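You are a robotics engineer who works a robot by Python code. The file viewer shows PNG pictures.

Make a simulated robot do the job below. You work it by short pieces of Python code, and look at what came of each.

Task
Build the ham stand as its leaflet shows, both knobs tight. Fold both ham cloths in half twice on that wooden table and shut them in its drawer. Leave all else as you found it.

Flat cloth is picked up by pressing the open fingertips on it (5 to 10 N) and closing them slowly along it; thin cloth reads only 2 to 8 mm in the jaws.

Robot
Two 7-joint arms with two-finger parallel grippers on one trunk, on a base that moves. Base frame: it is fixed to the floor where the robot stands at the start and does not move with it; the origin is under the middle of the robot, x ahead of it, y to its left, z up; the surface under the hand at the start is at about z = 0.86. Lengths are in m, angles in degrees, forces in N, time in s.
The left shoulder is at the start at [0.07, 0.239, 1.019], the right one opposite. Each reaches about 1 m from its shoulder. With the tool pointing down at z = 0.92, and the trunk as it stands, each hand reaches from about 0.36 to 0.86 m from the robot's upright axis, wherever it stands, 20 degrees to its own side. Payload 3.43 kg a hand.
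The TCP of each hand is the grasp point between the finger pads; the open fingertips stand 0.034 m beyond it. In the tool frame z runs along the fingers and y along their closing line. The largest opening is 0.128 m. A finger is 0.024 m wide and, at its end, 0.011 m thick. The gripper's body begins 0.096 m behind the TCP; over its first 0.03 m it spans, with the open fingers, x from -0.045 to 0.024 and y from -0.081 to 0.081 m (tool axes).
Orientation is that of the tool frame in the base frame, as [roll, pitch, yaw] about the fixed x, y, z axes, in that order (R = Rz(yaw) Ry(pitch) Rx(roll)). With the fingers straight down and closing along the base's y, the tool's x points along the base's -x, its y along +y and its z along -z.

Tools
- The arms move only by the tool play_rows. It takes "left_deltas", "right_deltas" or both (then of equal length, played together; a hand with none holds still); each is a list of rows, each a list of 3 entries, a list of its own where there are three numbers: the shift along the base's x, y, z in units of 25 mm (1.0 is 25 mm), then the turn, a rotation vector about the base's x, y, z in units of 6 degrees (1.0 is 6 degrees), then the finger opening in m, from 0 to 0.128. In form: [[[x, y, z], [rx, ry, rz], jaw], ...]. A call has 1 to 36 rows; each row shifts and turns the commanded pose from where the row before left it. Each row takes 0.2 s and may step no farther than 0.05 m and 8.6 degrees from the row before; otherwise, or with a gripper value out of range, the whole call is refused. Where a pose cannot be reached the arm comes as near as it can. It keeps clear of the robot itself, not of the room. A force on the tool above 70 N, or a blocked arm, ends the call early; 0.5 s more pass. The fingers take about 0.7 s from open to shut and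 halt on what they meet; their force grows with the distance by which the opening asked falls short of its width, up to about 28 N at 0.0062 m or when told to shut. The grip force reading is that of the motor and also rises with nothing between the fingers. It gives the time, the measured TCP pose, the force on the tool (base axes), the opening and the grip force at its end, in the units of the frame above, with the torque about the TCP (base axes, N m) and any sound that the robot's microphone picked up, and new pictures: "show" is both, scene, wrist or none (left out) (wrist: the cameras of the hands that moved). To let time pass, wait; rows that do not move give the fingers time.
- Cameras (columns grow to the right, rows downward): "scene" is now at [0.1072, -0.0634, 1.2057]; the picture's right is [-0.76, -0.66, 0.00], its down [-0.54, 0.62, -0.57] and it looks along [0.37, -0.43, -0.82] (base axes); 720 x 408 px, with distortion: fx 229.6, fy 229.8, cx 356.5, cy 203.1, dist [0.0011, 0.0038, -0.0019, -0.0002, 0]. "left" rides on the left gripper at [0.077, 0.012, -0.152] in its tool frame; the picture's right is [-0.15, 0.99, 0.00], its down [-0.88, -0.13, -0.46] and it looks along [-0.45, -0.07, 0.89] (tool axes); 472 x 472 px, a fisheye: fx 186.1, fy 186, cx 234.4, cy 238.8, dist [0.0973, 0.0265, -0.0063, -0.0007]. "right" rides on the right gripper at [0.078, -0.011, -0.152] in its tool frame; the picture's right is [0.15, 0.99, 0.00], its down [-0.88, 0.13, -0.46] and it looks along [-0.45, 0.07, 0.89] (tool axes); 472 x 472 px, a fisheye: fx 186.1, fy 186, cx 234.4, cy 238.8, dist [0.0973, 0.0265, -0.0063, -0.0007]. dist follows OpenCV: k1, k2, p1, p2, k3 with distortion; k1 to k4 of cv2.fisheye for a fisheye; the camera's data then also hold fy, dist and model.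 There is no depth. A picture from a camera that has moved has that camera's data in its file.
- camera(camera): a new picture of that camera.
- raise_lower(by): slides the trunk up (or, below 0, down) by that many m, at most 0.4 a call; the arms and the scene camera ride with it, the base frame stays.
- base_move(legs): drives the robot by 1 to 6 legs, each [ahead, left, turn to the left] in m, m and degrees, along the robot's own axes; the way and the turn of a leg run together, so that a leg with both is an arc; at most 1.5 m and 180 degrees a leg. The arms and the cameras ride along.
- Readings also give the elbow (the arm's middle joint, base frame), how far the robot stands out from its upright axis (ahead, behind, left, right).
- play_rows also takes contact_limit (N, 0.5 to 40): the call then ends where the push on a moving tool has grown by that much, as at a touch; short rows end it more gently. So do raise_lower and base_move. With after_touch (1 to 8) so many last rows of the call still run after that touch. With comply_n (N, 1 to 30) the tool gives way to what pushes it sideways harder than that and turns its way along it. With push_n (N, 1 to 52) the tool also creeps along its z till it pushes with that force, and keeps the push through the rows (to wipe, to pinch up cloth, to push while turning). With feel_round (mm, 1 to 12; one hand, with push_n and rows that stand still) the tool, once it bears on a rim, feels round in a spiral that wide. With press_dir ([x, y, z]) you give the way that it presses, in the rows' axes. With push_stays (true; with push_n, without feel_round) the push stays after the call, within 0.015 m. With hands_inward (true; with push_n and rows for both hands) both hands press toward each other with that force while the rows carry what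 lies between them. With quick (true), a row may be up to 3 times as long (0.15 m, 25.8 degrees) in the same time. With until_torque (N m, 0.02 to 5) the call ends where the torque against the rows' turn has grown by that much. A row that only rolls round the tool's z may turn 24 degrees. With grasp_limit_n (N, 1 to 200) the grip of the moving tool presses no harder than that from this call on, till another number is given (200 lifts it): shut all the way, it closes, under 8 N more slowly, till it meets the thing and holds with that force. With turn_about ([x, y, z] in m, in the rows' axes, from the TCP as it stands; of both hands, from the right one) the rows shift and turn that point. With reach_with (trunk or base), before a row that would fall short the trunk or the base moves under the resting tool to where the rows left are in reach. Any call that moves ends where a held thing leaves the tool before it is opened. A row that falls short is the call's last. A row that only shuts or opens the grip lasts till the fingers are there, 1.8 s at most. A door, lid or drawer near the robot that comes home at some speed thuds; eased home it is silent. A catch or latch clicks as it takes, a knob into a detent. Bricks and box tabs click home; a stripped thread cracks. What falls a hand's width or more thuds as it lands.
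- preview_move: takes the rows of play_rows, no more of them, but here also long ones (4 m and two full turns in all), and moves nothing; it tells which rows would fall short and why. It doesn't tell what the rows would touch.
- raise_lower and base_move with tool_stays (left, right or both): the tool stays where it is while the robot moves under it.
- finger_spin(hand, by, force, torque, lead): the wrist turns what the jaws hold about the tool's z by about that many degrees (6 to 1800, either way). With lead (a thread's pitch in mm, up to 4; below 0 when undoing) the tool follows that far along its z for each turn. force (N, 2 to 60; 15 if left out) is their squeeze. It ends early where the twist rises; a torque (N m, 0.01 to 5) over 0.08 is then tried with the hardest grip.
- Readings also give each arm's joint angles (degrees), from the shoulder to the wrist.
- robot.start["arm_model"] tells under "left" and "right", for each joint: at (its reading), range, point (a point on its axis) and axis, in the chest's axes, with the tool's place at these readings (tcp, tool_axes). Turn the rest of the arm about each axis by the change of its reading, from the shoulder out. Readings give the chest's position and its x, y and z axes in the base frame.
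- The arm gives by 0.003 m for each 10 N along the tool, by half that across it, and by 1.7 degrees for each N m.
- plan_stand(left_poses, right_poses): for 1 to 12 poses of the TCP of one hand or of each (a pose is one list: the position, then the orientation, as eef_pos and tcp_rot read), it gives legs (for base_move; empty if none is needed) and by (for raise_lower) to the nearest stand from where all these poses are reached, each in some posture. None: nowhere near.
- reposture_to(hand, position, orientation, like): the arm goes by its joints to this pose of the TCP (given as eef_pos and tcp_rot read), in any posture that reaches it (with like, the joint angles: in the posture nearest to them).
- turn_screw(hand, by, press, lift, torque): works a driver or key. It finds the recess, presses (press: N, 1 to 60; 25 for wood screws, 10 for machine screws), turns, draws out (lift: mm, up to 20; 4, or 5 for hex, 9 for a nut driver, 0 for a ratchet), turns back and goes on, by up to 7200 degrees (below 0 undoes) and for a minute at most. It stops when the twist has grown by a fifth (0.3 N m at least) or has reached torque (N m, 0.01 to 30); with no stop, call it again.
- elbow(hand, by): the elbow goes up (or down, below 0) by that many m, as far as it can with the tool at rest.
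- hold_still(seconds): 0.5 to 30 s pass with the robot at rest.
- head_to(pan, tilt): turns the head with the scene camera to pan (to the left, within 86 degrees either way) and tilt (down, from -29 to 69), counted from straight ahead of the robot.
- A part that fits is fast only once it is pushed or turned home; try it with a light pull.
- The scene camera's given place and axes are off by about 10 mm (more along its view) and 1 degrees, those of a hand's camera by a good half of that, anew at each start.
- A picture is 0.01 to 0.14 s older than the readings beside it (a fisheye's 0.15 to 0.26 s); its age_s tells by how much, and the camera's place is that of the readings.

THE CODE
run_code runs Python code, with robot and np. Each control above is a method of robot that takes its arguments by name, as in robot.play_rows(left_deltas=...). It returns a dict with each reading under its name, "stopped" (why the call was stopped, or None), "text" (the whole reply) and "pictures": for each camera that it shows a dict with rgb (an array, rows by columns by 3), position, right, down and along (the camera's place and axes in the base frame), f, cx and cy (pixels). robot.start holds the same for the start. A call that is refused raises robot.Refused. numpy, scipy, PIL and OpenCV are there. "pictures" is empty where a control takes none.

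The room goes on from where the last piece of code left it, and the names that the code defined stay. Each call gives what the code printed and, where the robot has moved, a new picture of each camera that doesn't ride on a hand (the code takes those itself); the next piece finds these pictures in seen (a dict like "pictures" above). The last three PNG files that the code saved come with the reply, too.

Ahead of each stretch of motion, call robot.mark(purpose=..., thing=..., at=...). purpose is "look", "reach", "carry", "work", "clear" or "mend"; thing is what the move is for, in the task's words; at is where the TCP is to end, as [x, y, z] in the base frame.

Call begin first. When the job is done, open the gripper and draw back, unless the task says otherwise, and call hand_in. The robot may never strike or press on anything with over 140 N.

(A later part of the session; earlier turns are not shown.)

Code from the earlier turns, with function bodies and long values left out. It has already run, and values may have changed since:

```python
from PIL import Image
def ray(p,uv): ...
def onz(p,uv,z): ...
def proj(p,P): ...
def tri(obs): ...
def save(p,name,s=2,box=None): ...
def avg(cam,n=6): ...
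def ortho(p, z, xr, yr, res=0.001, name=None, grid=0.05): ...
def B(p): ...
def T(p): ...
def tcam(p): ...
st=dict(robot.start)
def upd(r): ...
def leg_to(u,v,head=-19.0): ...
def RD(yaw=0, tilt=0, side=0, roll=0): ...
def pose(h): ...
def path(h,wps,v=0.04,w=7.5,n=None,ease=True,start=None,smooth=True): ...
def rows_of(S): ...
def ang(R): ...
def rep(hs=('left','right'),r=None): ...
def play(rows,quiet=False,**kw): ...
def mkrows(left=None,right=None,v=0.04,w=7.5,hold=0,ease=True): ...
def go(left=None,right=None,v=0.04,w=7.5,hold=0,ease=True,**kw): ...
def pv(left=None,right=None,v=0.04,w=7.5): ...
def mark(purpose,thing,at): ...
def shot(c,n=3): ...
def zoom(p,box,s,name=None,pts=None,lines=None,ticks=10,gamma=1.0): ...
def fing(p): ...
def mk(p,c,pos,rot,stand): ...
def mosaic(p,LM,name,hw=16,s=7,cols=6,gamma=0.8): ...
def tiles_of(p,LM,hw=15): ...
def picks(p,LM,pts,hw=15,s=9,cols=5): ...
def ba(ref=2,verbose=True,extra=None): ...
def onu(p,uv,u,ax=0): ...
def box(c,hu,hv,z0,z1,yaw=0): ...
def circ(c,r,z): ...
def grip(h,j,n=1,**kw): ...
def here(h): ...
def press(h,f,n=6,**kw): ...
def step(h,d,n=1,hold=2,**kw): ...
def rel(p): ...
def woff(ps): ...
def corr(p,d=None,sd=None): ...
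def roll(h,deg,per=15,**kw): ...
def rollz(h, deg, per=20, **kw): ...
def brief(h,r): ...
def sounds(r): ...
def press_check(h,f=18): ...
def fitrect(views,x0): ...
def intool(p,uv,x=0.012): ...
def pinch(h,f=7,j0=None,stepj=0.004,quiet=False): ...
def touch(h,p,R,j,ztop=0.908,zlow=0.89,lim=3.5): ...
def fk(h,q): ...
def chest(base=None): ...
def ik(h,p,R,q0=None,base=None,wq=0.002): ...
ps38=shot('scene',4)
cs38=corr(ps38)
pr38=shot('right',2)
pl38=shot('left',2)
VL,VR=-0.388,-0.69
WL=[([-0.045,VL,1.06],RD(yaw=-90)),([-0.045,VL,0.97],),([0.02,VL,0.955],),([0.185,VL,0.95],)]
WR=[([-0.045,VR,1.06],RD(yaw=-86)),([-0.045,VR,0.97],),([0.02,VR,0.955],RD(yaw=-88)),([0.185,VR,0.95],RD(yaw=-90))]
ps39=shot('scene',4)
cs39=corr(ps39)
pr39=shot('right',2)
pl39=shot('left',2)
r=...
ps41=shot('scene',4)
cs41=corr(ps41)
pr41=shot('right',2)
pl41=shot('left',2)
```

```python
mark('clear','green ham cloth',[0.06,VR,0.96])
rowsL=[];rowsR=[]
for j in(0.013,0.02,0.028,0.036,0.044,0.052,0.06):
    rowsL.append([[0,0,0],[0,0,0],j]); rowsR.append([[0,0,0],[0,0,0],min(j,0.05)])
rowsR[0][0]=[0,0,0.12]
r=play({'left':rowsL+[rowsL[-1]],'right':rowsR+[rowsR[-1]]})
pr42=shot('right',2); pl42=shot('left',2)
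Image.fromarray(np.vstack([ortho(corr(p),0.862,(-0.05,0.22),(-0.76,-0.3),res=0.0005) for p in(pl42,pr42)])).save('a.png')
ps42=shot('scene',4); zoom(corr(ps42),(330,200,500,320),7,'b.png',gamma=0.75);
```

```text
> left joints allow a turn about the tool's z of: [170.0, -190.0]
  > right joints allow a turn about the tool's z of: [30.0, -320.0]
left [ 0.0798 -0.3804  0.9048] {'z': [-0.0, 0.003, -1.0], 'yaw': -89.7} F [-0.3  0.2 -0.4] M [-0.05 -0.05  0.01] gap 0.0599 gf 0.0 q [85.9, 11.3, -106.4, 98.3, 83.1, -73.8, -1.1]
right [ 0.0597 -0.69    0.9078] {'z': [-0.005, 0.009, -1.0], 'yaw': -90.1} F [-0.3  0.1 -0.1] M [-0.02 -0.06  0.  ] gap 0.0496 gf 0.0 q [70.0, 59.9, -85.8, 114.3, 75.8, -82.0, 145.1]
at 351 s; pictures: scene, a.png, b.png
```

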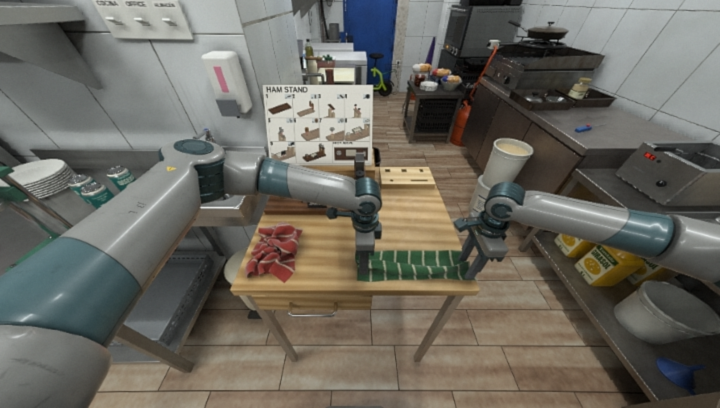

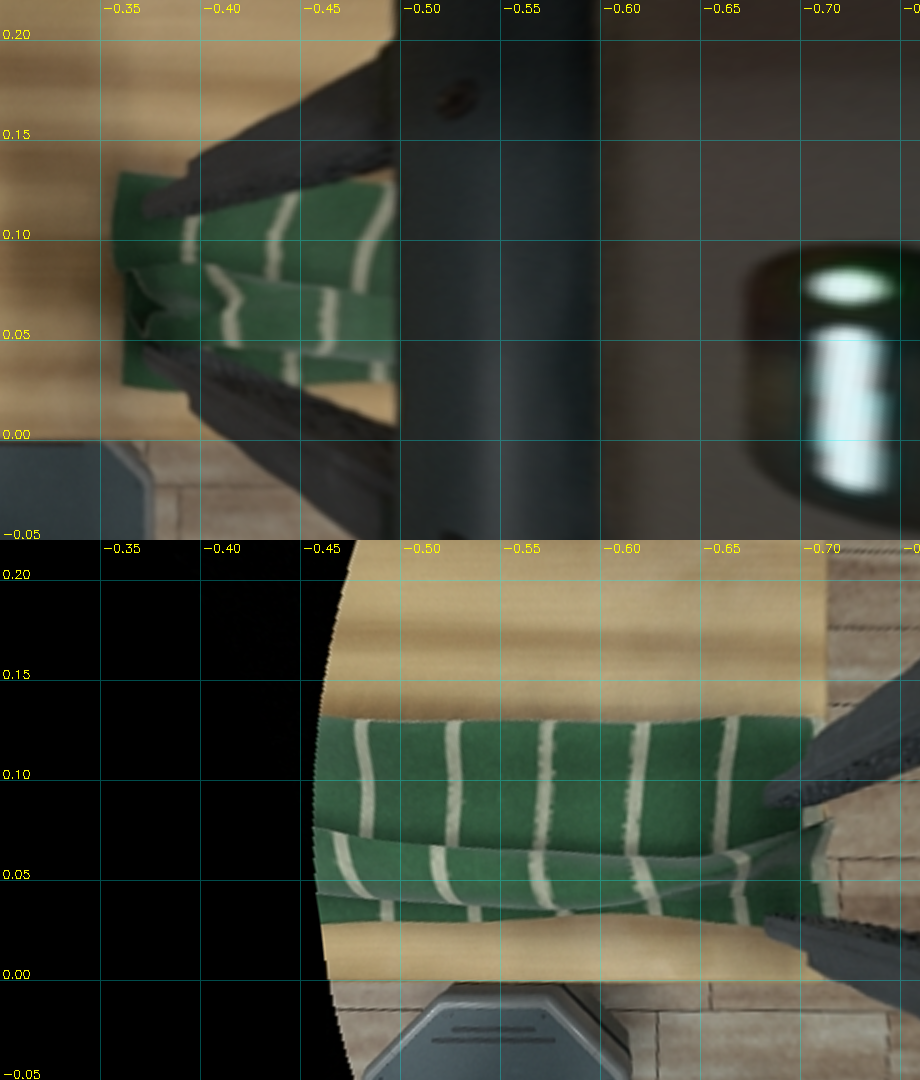

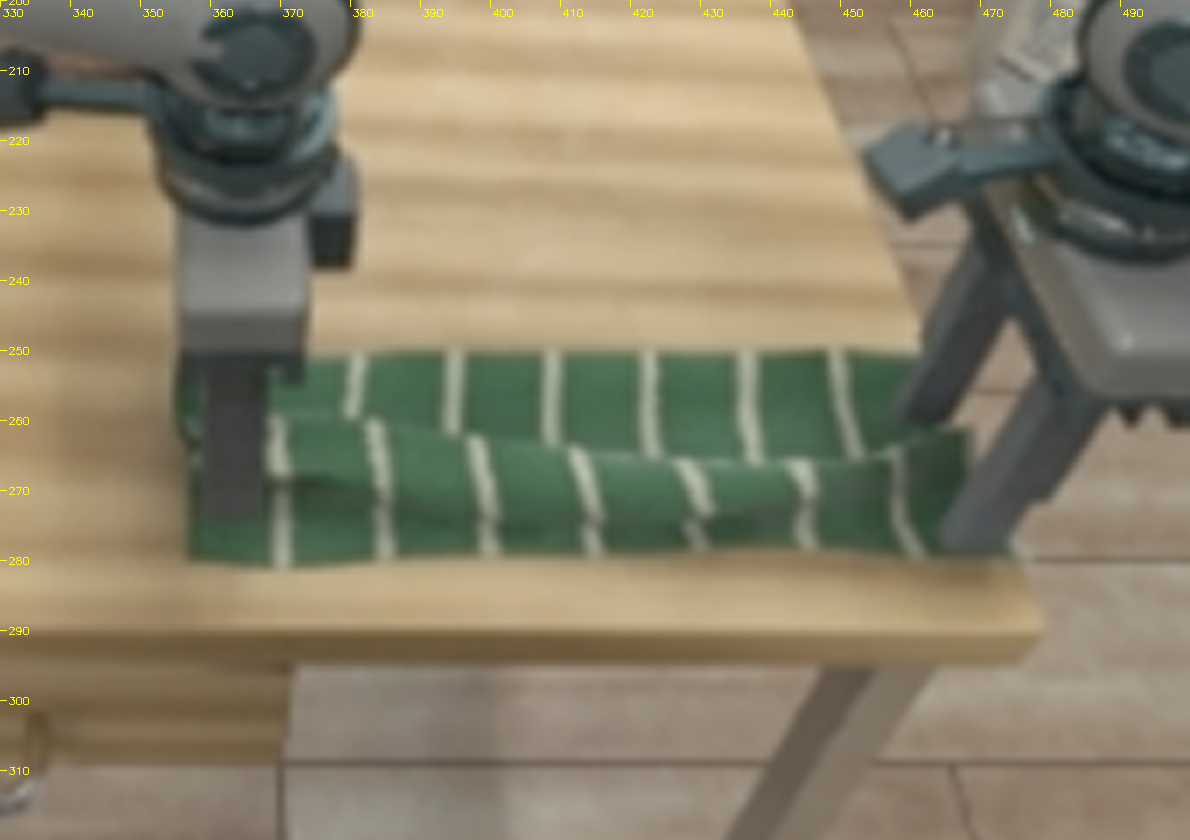

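```python
c42=corr(pr42); cl42=corr(pl42); cs42=corr(ps42)
zoom(c42,(170,30,320,270),5,'a.png',gamma=0.7)
zoom(cl42,(170,170,320,310),7,'b.png',gamma=0.7)
zoom(cs42,(405,240,485,295),16,'c.png',gamma=0.7,ticks=5)
print(tri([(cs42,(468.7,261.3)),(c42,proj(c42,[0.08,-0.716,0.862])[0])]))
```

```text
(array([ 0.0778, -0.7067,  0.8778]), [0.001, 0.001])
at 351 s; pictures: a.png, b.png, c.png
```

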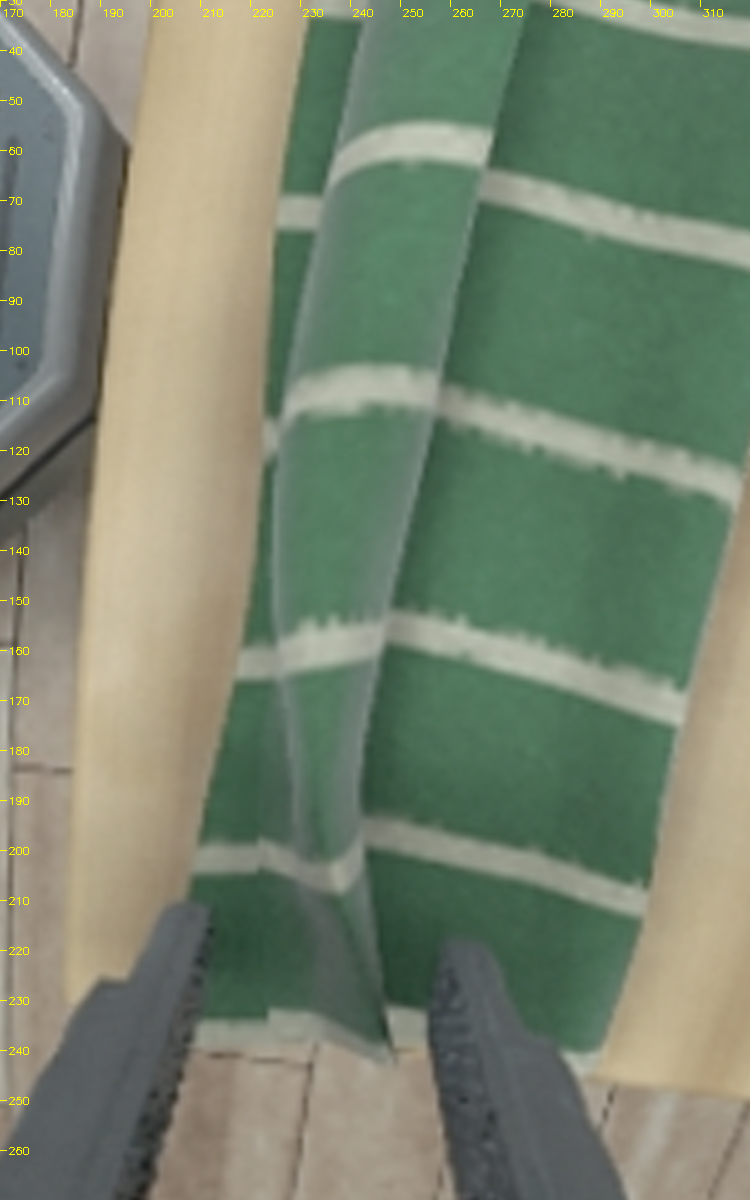

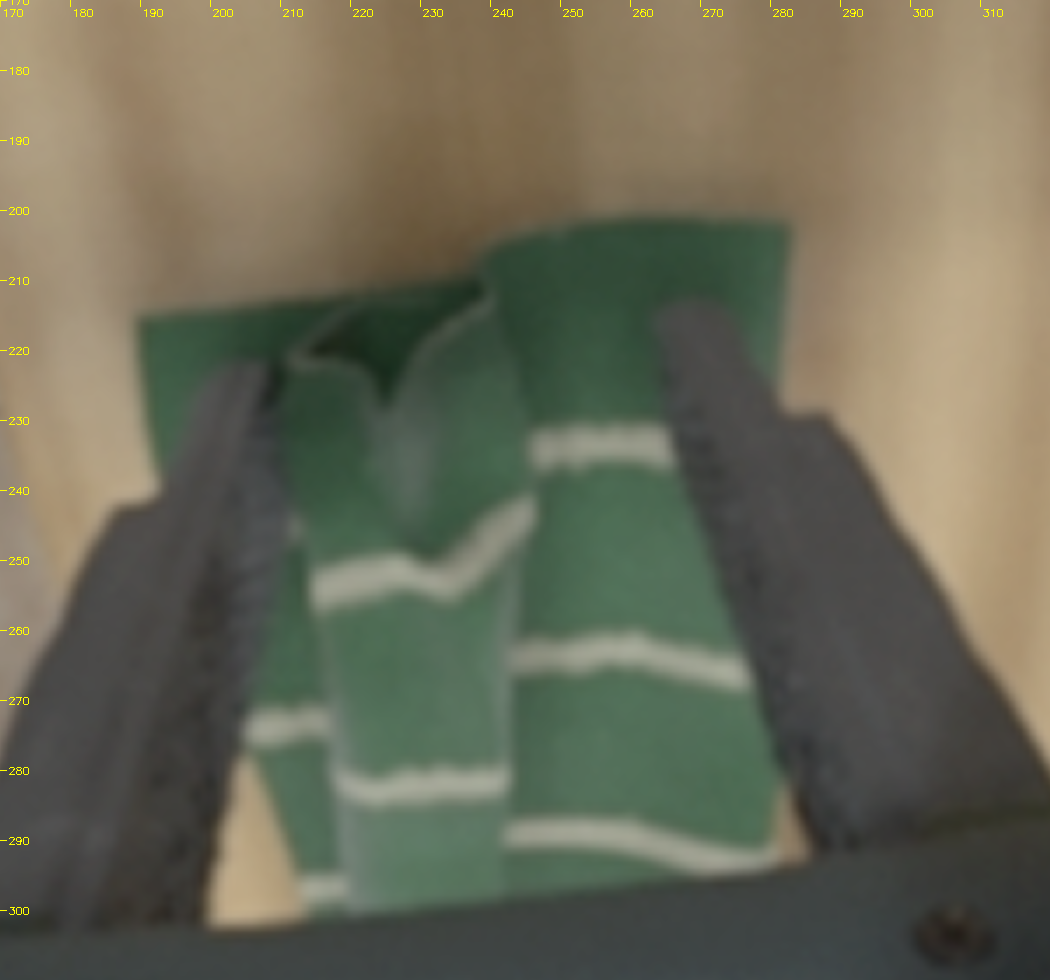

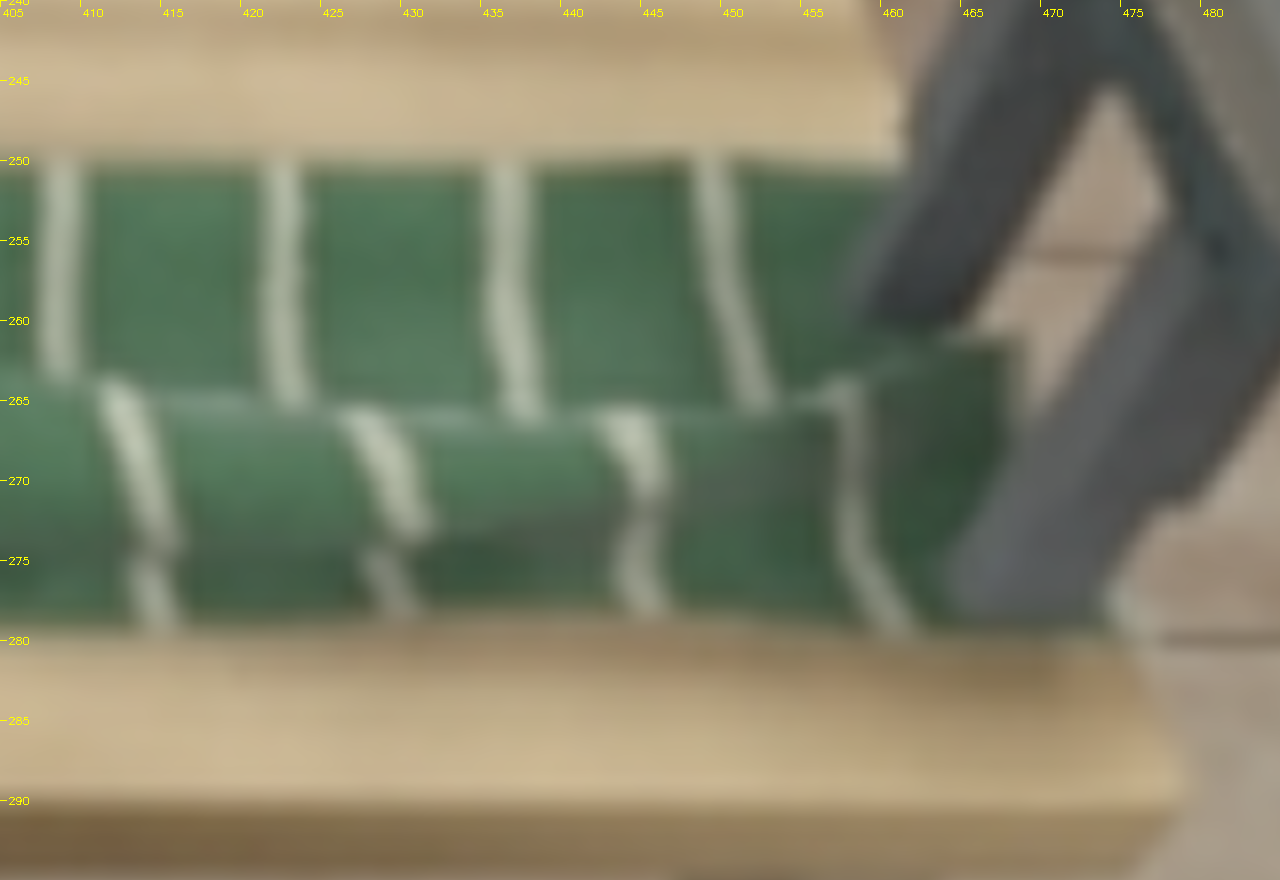

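```python
mark('work','green ham cloth',[0.07,-0.692,0.898])
r=go(right=[([0.066,-0.692,0.915],RD(yaw=-90),0.044),([0.0715,-0.693,0.915],RD(yaw=-90),0.038)],quiet=True)
r=go(right=[([0.0715,-0.693,0.893],RD(yaw=-90),0.038)],v=0.004,ease=False,contact_limit=3.5,hold=0)
pa=shot('right',2)
r=play({'right':[[[0,0,0],[0,0,0],j] for j in(0.038,0.044,0.05,0.056,0.062,0.068,0.074,0.08,0.08)]},push_n=4)
pb=shot('right',2)
Image.fromarray(np.vstack([ortho(corr(p),0.862,(-0.02,0.2),(-0.76,-0.44),res=0.0004) for p in(pa,pb)])).save('a.png')
ps43=shot('scene',4); zoom(corr(ps43),(330,200,500,320),7,'b.png',gamma=0.75);
```

```text
STOPPED: stopped in row 6 (right hand): the force on the tool changed by as much as was asked; the commanded pose now lies on the row's line, as far along as the tool got
  > right joints allow a turn about the tool's z of: [30.0, -320.0]
  > stopped in row 6 (right hand): the force on the tool changed by as much as was asked; the commanded pose now lies on the row's line, as far along as the tool got
right [ 0.0721 -0.6928  0.8982] {'z': [-0.0, 0.002, -1.0], 'yaw': -90.0} F [-0.2  0.3  2. ] M [-0.13  0.01  0.01] gap 0.0375 gf 0.1 q [70.2, 58.7, -87.0, 111.6, 75.1, -80.7, 143.9]
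  > right joints allow a turn about the tool's z of: [30.0, -320.0]
right [ 0.0714 -0.6926  0.8974] {'z': [0.002, -0.0, -1.0], 'yaw': -90.1} F [-0.8  1.   3.9] M [-0.   -0.12  0.  ] gap 0.0801 gf 0.0 q [70.0, 58.7, -87.0, 111.7, 74.8, -80.7, 144.0]
at 356 s; pictures: scene, a.png, b.png
```

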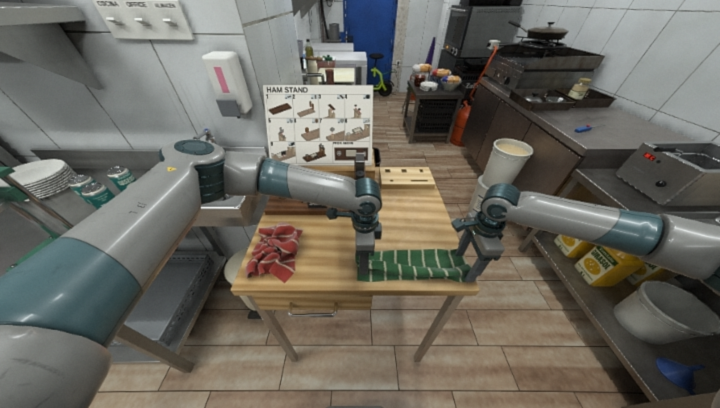

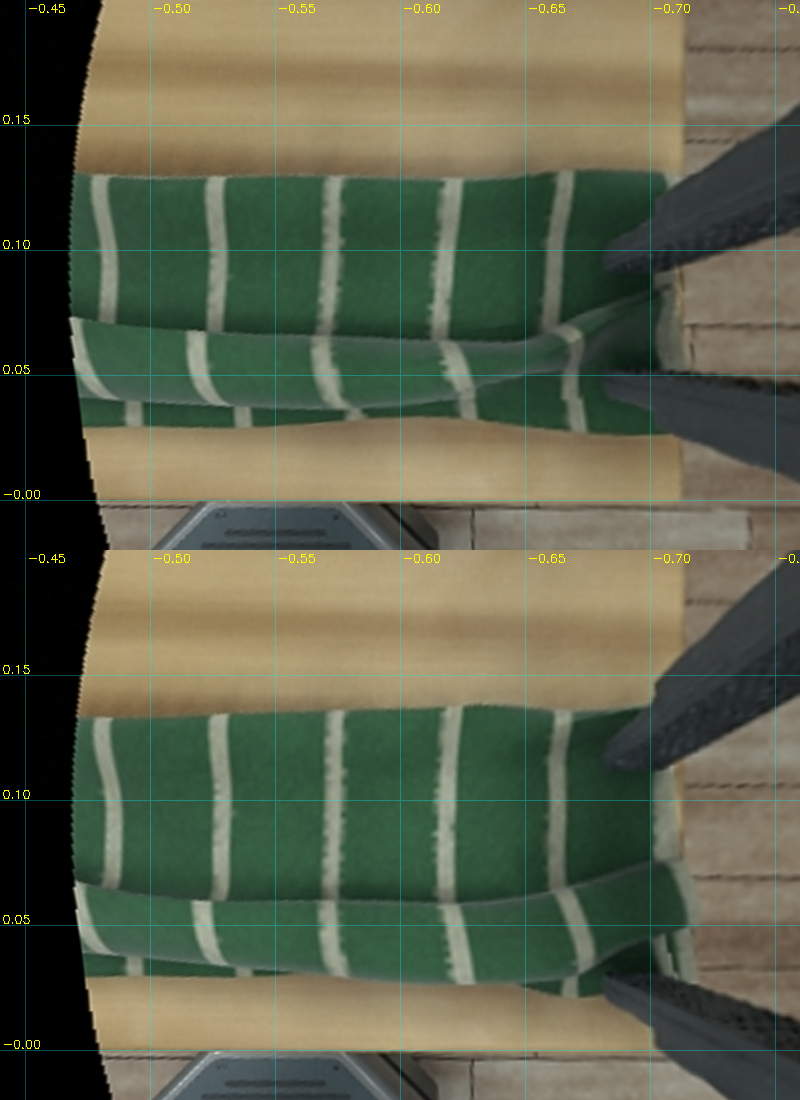

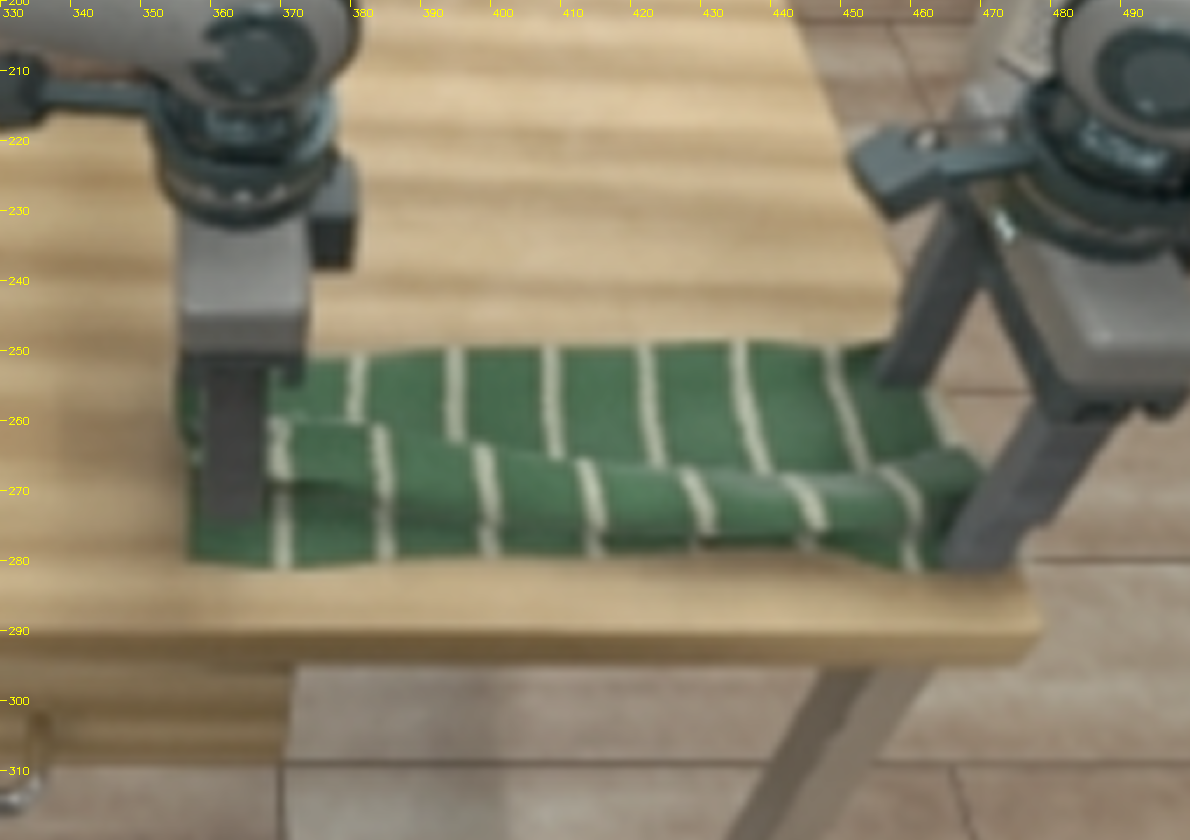

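```python
mark('mend','green ham cloth',[0.23,-0.69,0.92])
r=step('right',[0,0,0.007],1,hold=0,quiet=True)
r=go(right=[([0.056,-0.692,0.9035],RD(yaw=-90),0.058)],left=[([0.07,-0.381,0.9035],RD(yaw=-90),0.06)],quiet=True)
js=(0.048,0.036,0.024,0.012,0.0,0.0)
r=play({h:[[[0,0,0],[0,0,0],j] for j in js] for h in('left','right')})
pa=shot('right',2); pb=shot('left',2)
Image.fromarray(np.vstack([ortho(corr(p),0.862,(-0.02,0.2),(-0.76,-0.3),res=0.0005) for p in(pb,pa)])).save('a.png')
```

```text
> left joints allow a turn about the tool's z of: [170.0, -190.0]
  > right joints allow a turn about the tool's z of: [30.0, -320.0]
left [ 0.07   -0.381   0.9036] {'z': [-0.0, 0.0, -1.0], 'yaw': -90.2} F [0.5 0.7 0.8] M [-0.17  0.06  0.  ] gap 0.0036 gf 11.3 q [85.7, 11.5, -106.5, 100.0, 82.3, -73.6, 0.0]
right [ 0.0561 -0.6919  0.904 ] {'z': [0.002, -0.002, -1.0], 'yaw': -90.1} F [-0.9 -0.3 -0.2] M [ 0.09 -0.16 -0.01] gap 0.0031 gf 5.2 q [69.9, 60.1, -86.6, 115.0, 74.5, -81.5, 145.9]
at 369 s; pictures: scene, a.png
```

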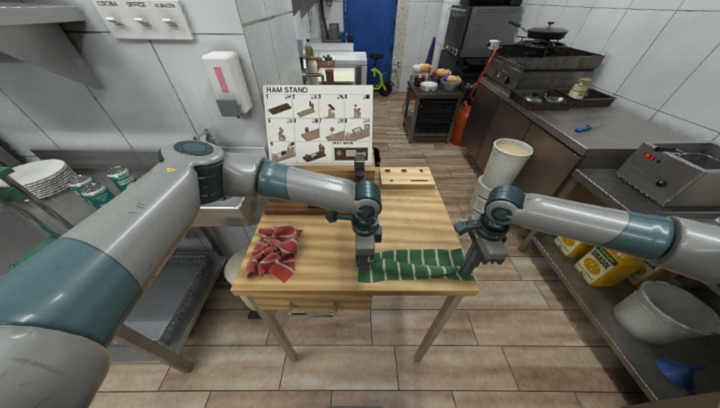

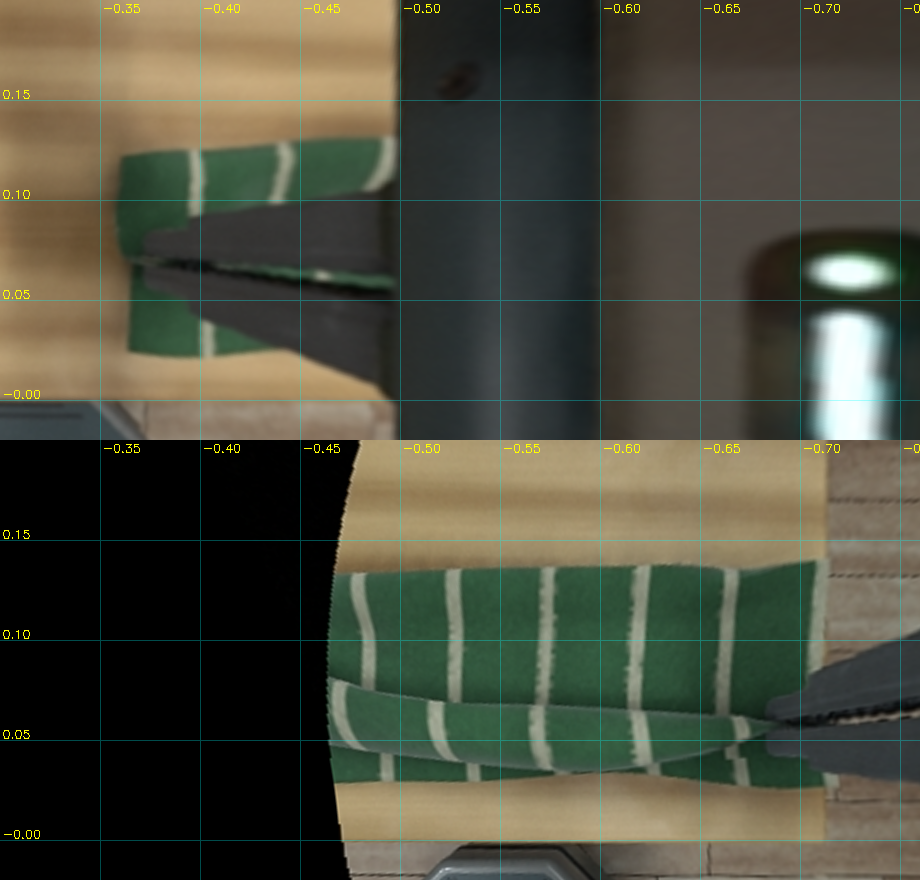

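```python
r=go(left=[([0.075,-0.381,0.94],RD(yaw=-90)),([0.13,-0.382,0.975],RD(yaw=-90,tilt=8)),([0.19,-0.383,0.955],RD(yaw=-90,tilt=18)),([0.212,-0.383,0.92],RD(yaw=-90,tilt=22))],
     right=[([0.062,-0.691,0.94],RD(yaw=-90)),([0.135,-0.69,0.985],RD(yaw=-90,tilt=8)),([0.205,-0.69,0.96],RD(yaw=-90,tilt=18)),([0.23,-0.69,0.92],RD(yaw=-90,tilt=22))],v=0.025,hold=2)
ps44=shot('scene',4); zoom(corr(ps44),(330,200,500,320),7,'b.png',gamma=0.75)
pa=shot('right',2); pb=shot('left',2)
Image.fromarray(np.vstack([ortho(corr(p),0.86,(-0.02,0.3),(-0.76,-0.3),res=0.0006) for p in(pb,pa)])).save('a.png')
```

```text
> left joints allow a turn about the tool's z of: [180.0, -230.0]
  > right joints allow a turn about the tool's z of: [40.0, -330.0]
left [ 0.2119 -0.383   0.9203] {'z': [0.376, 0.004, -0.927], 'yaw': -89.6} F [0.1 0.3 0.2] M [-0.06  0.02 -0.02] gap 0.0036 gf 10.4 q [88.3, 9.0, -109.7, 89.6, 64.5, -68.4, 0.0]
right [ 0.2297 -0.6905  0.9194] {'z': [0.373, 0.003, -0.928], 'yaw': -89.8} F [-0.7  0.2 -0.1] M [-0.05 -0.08  0.  ] gap 0.0031 gf 6.2 q [71.2, 52.2, -84.2, 98.5, 60.1, -67.9, 140.8]
at 372 s; pictures: scene, b.png, a.png
```

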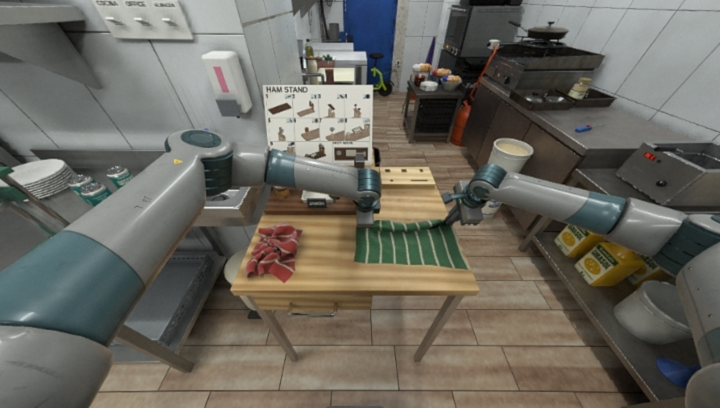

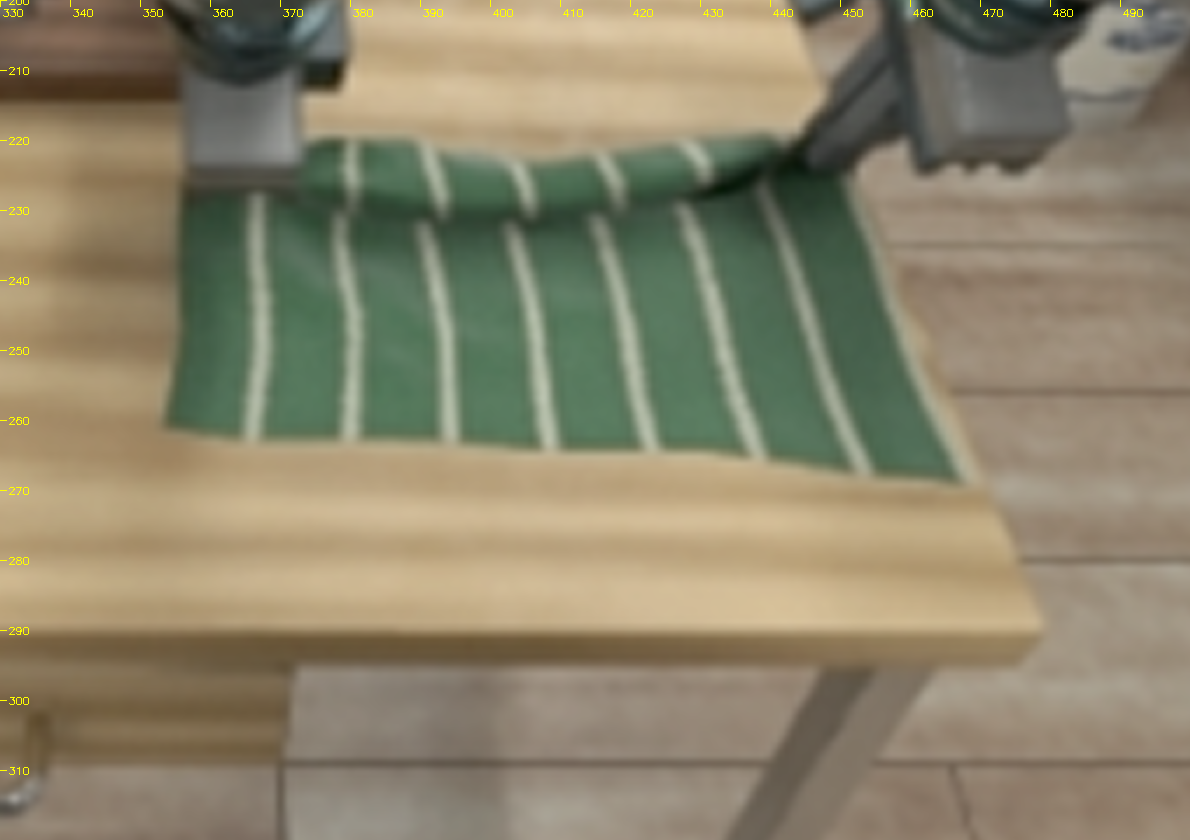

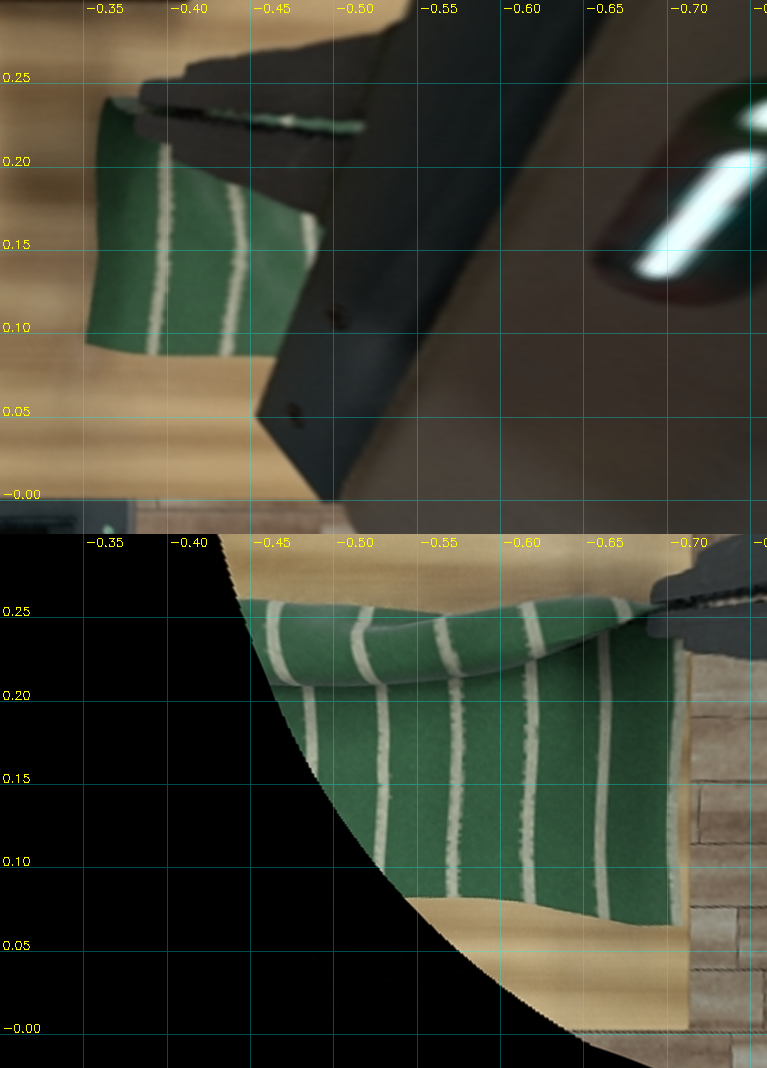

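```python
mark('clear','green ham cloth',[0.25,-0.68,0.99])
play({h:[[[0,0,0],[0,0,0],0.035]] for h in('left','right')},quiet=True)
r=go(left=[([0.236,-0.383,0.913],RD(yaw=-90,tilt=22),0.035),([0.232,-0.383,0.96],),([0.12,-0.42,1.01],RD(yaw=-55),0.05)],
     right=[([0.275,-0.69,0.913],RD(yaw=-90,tilt=22),0.035),([0.28,-0.69,0.96],),([0.25,-0.66,1.02],RD(yaw=-50),0.05)],v=0.025,hold=2)
ps45=shot('scene',4); zoom(corr(ps45),(330,180,500,300),7,'b.png',gamma=0.75)
pa=shot('right',2); pb=shot('left',2)
Image.fromarray(np.vstack([ortho(corr(p),0.86,(0.0,0.36),(-0.76,-0.3),res=0.0006) for p in(pb,pa)])).save('a.png')
```

```text
> left joints allow a turn about the tool's z of: [190.0, -140.0]
  > right joints allow a turn about the tool's z of: [80.0, -260.0]
left [ 0.12   -0.4209  1.0097] {'z': [-0.001, 0.001, -1.0], 'yaw': -55.2} F [0.2 0.5 0. ] M [-0.08  0.06  0.01] gap 0.0496 gf 0.0 q [91.4, 6.9, -97.1, 89.7, 91.3, -83.1, 27.4]
right [ 0.2507 -0.6602  1.02  ] {'z': [-0.001, 0.004, -1.0], 'yaw': -50.1} F [-0.4 -0.3  0.1] M [ 0.06 -0.11  0.  ] gap 0.0493 gf 0.1 q [85.0, 39.9, -84.6, 78.0, 85.7, -91.1, 88.0]
at 375 s; pictures: scene, b.png, a.png
```

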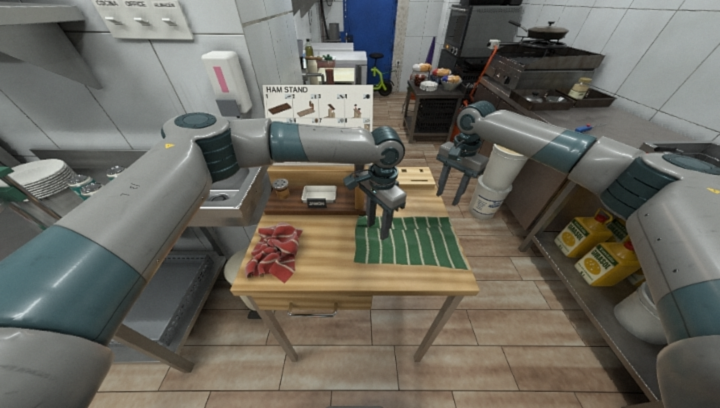

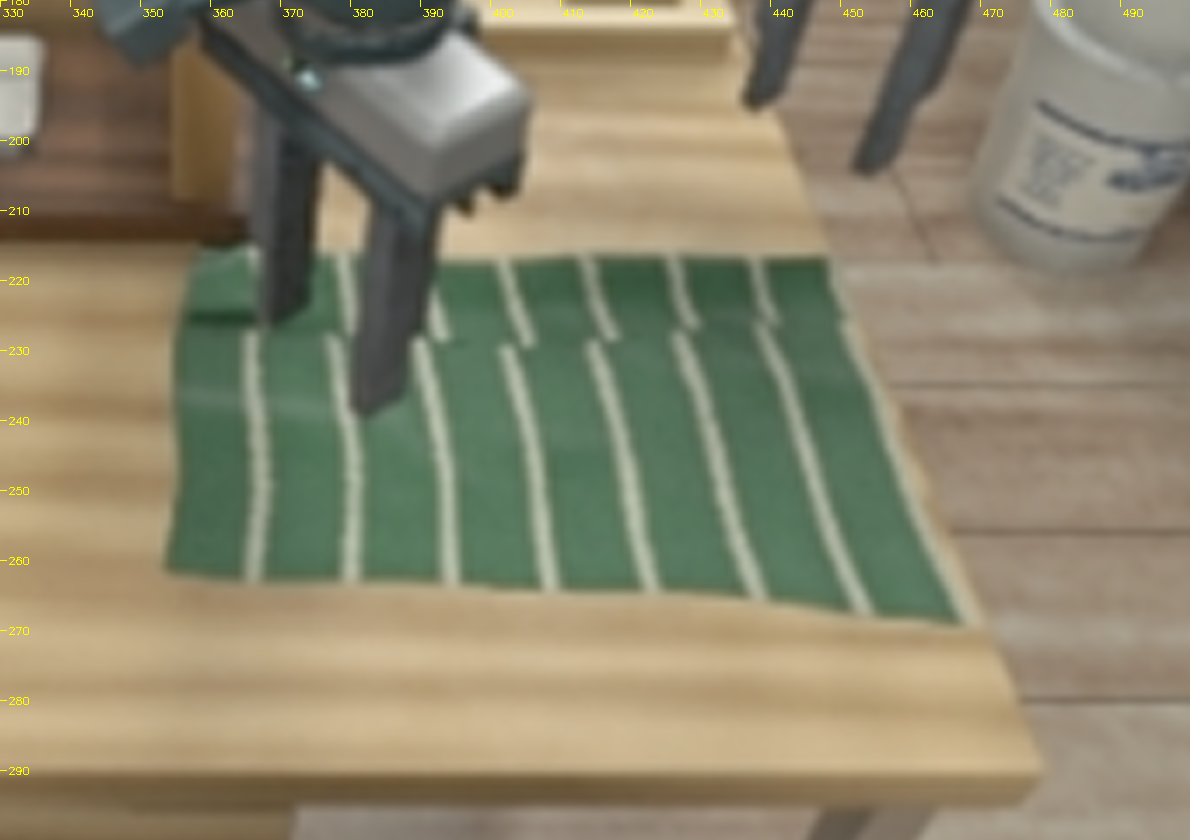

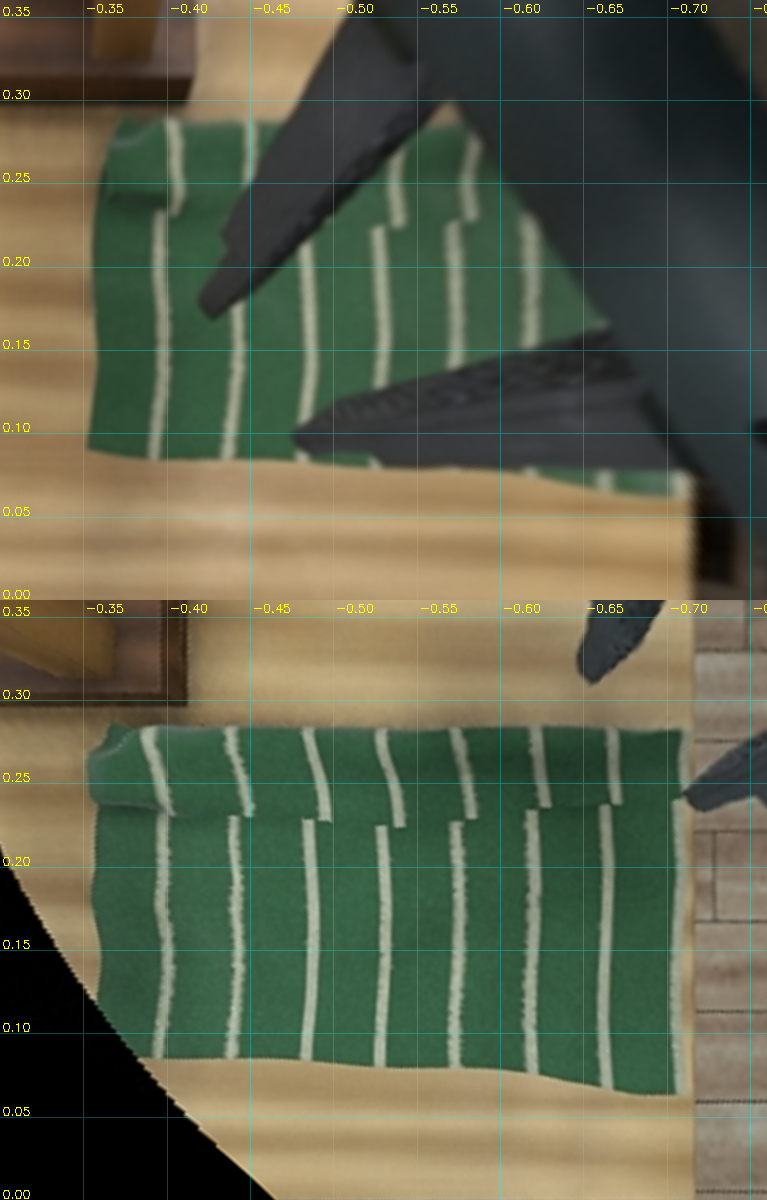

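```python
mark('reach','green ham cloth',[0.096,-0.532,0.896])
r=upd(robot.base_move(legs=[leg_to(-0.39,-0.45,-19.0)])); print(r['stopped'],T([*st['robot x, y, heading'][:2],0]))
r=go(left=[([0.096,-0.532,0.93],RD(yaw=0),0.05)],right=[([0.262,-0.56,0.97],RD(yaw=0,tilt=-22),0.11)],hold=1)
touch('left',[0.096,-0.532],RD(yaw=0),0.05,ztop=0.906)
pa=shot('left',2)
r=pinch('left',8,stepj=0.005)
pb=shot('left',2)
Image.fromarray(np.hstack([zoom(corr(p),(190,170,290,280),7,gamma=0.7) for p in(pa,pb)])).save('a.png')
pr46=shot('right',2); ortho(corr(pr46),0.86,(0.05,0.36),(-0.76,-0.3),res=0.0005,name='b.png');
```

```text
None [-0.3887 -0.4496  0.    ]
  > left joints allow a turn about the tool's z of: [270.0, -80.0]
  > right joints allow a turn about the tool's z of: [120.0, -220.0]
left [ 0.0956 -0.5323  0.9296] {'z': [0.0, 0.003, -1.0], 'yaw': -0.2} F [-0.3  0.5  0.1] M [-0.08 -0.05  0.02] gap 0.0496 gf 0.1 q [84.3, 5.5, -101.3, 102.9, 81.4, -80.0, 98.4]
right [ 0.2618 -0.5599  0.9703] {'z': [-0.375, 0.003, -0.927], 'yaw': 0.0} F [-0.4  0.6  0. ] M [-0.06 -0.11  0.04] gap 0.1103 gf 0.2 q [79.8, 17.4, -84.7, 65.1, 96.6, -102.4, 49.0]
touch at [ 0.0961 -0.5315  0.8959] True
  > left joints allow a turn about the tool's z of: [270.0, -90.0]
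left [ 0.0962 -0.5314  0.8956] {'z': [0.005, 0.002, -1.0], 'yaw': -0.3} F [-0.2  2.5  8.2] M [-0.04  0.07  0.  ] gap 0.0045 gf 3.9 q [81.7, 5.2, -103.7, 101.1, 78.3, -77.8, 97.9]
at 391 s; pictures: scene, a.png, b.png
```

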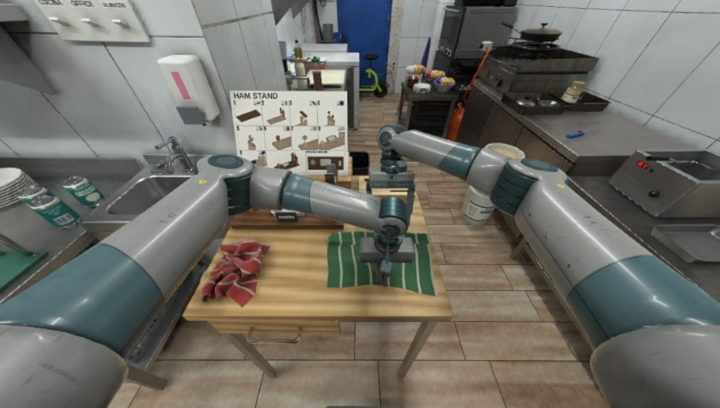

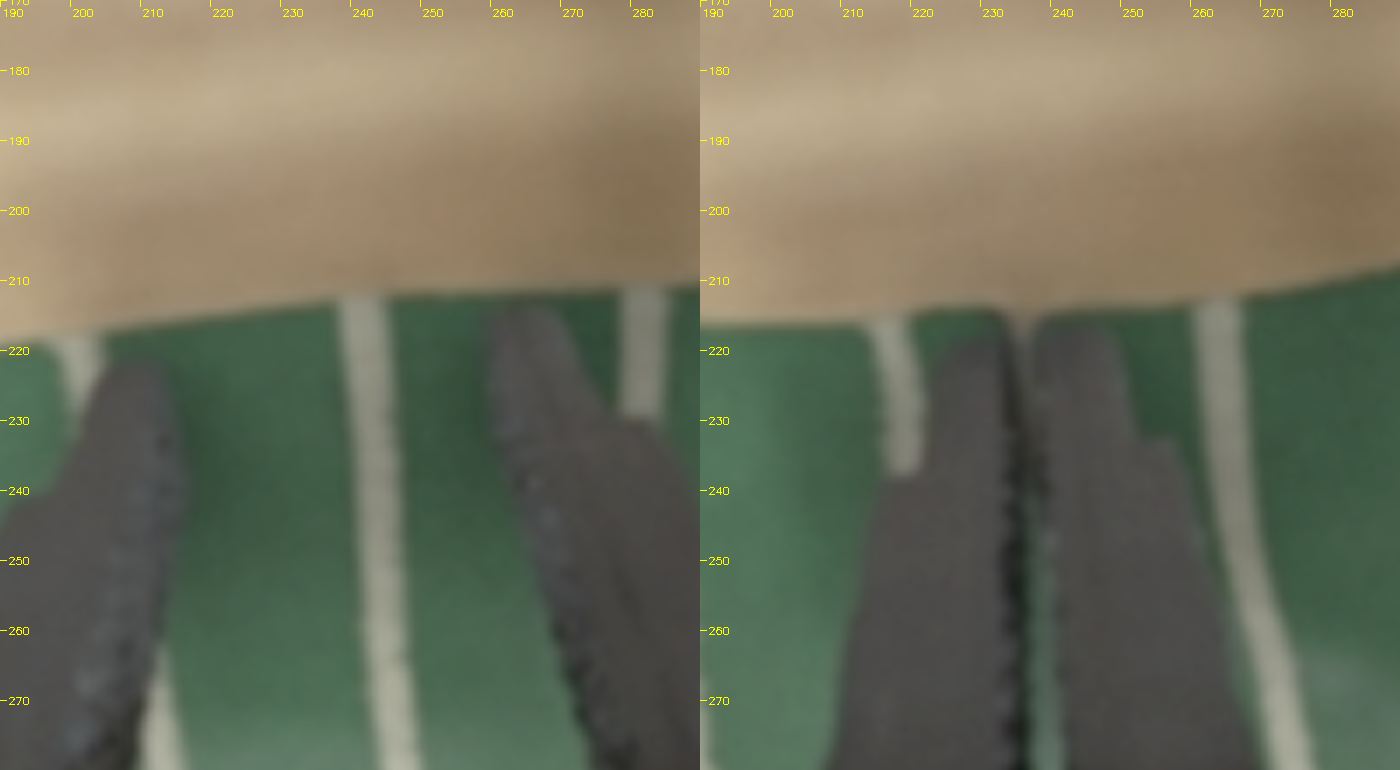

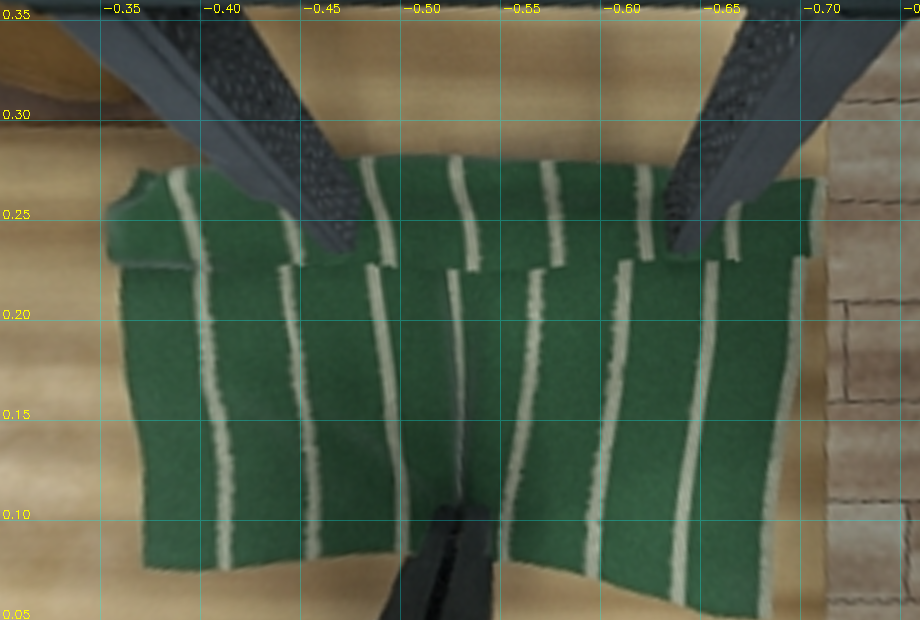

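```python
import inspect
rep()
ps=corr(shot('scene')); pr=corr(shot('right')); pl=corr(shot('left'))
Image.fromarray(ps['rgb']).resize((1440,816),Image.BICUBIC).save('s.png')
a=ortho(pr,0.86,(-0.03,0.45),(-0.78,-0.28),0.0007)
b=ortho(ps,0.86,(-0.03,0.45),(-0.78,-0.28),0.0007)
Image.fromarray(np.hstack([a,b])).save('o.png')
Image.fromarray(np.hstack([pl['rgb'],pr['rgb']])).resize((1888,944),Image.BICUBIC).save('h.png')
```

```text
left [ 0.0962 -0.5314  0.8956] {'z': [0.005, 0.002, -1.0], 'yaw': -0.3} F [-0.2  2.5  8.2] M [-0.04  0.07  0.  ] gap 0.0045 gf 3.9 q [81.7, 5.2, -103.7, 101.1, 78.3, -77.8, 97.9]
right [ 0.2615 -0.5597  0.9707] {'z': [-0.375, 0.005, -0.927], 'yaw': -0.1} F [-0.1  0.4  0.5] M [-0.04 -0.1   0.03] gap 0.1103 gf 0.1 q [79.8, 17.4, -84.6, 65.0, 96.6, -102.3, 48.9]
at 391 s; pictures: s.png, o.png, h.png
```

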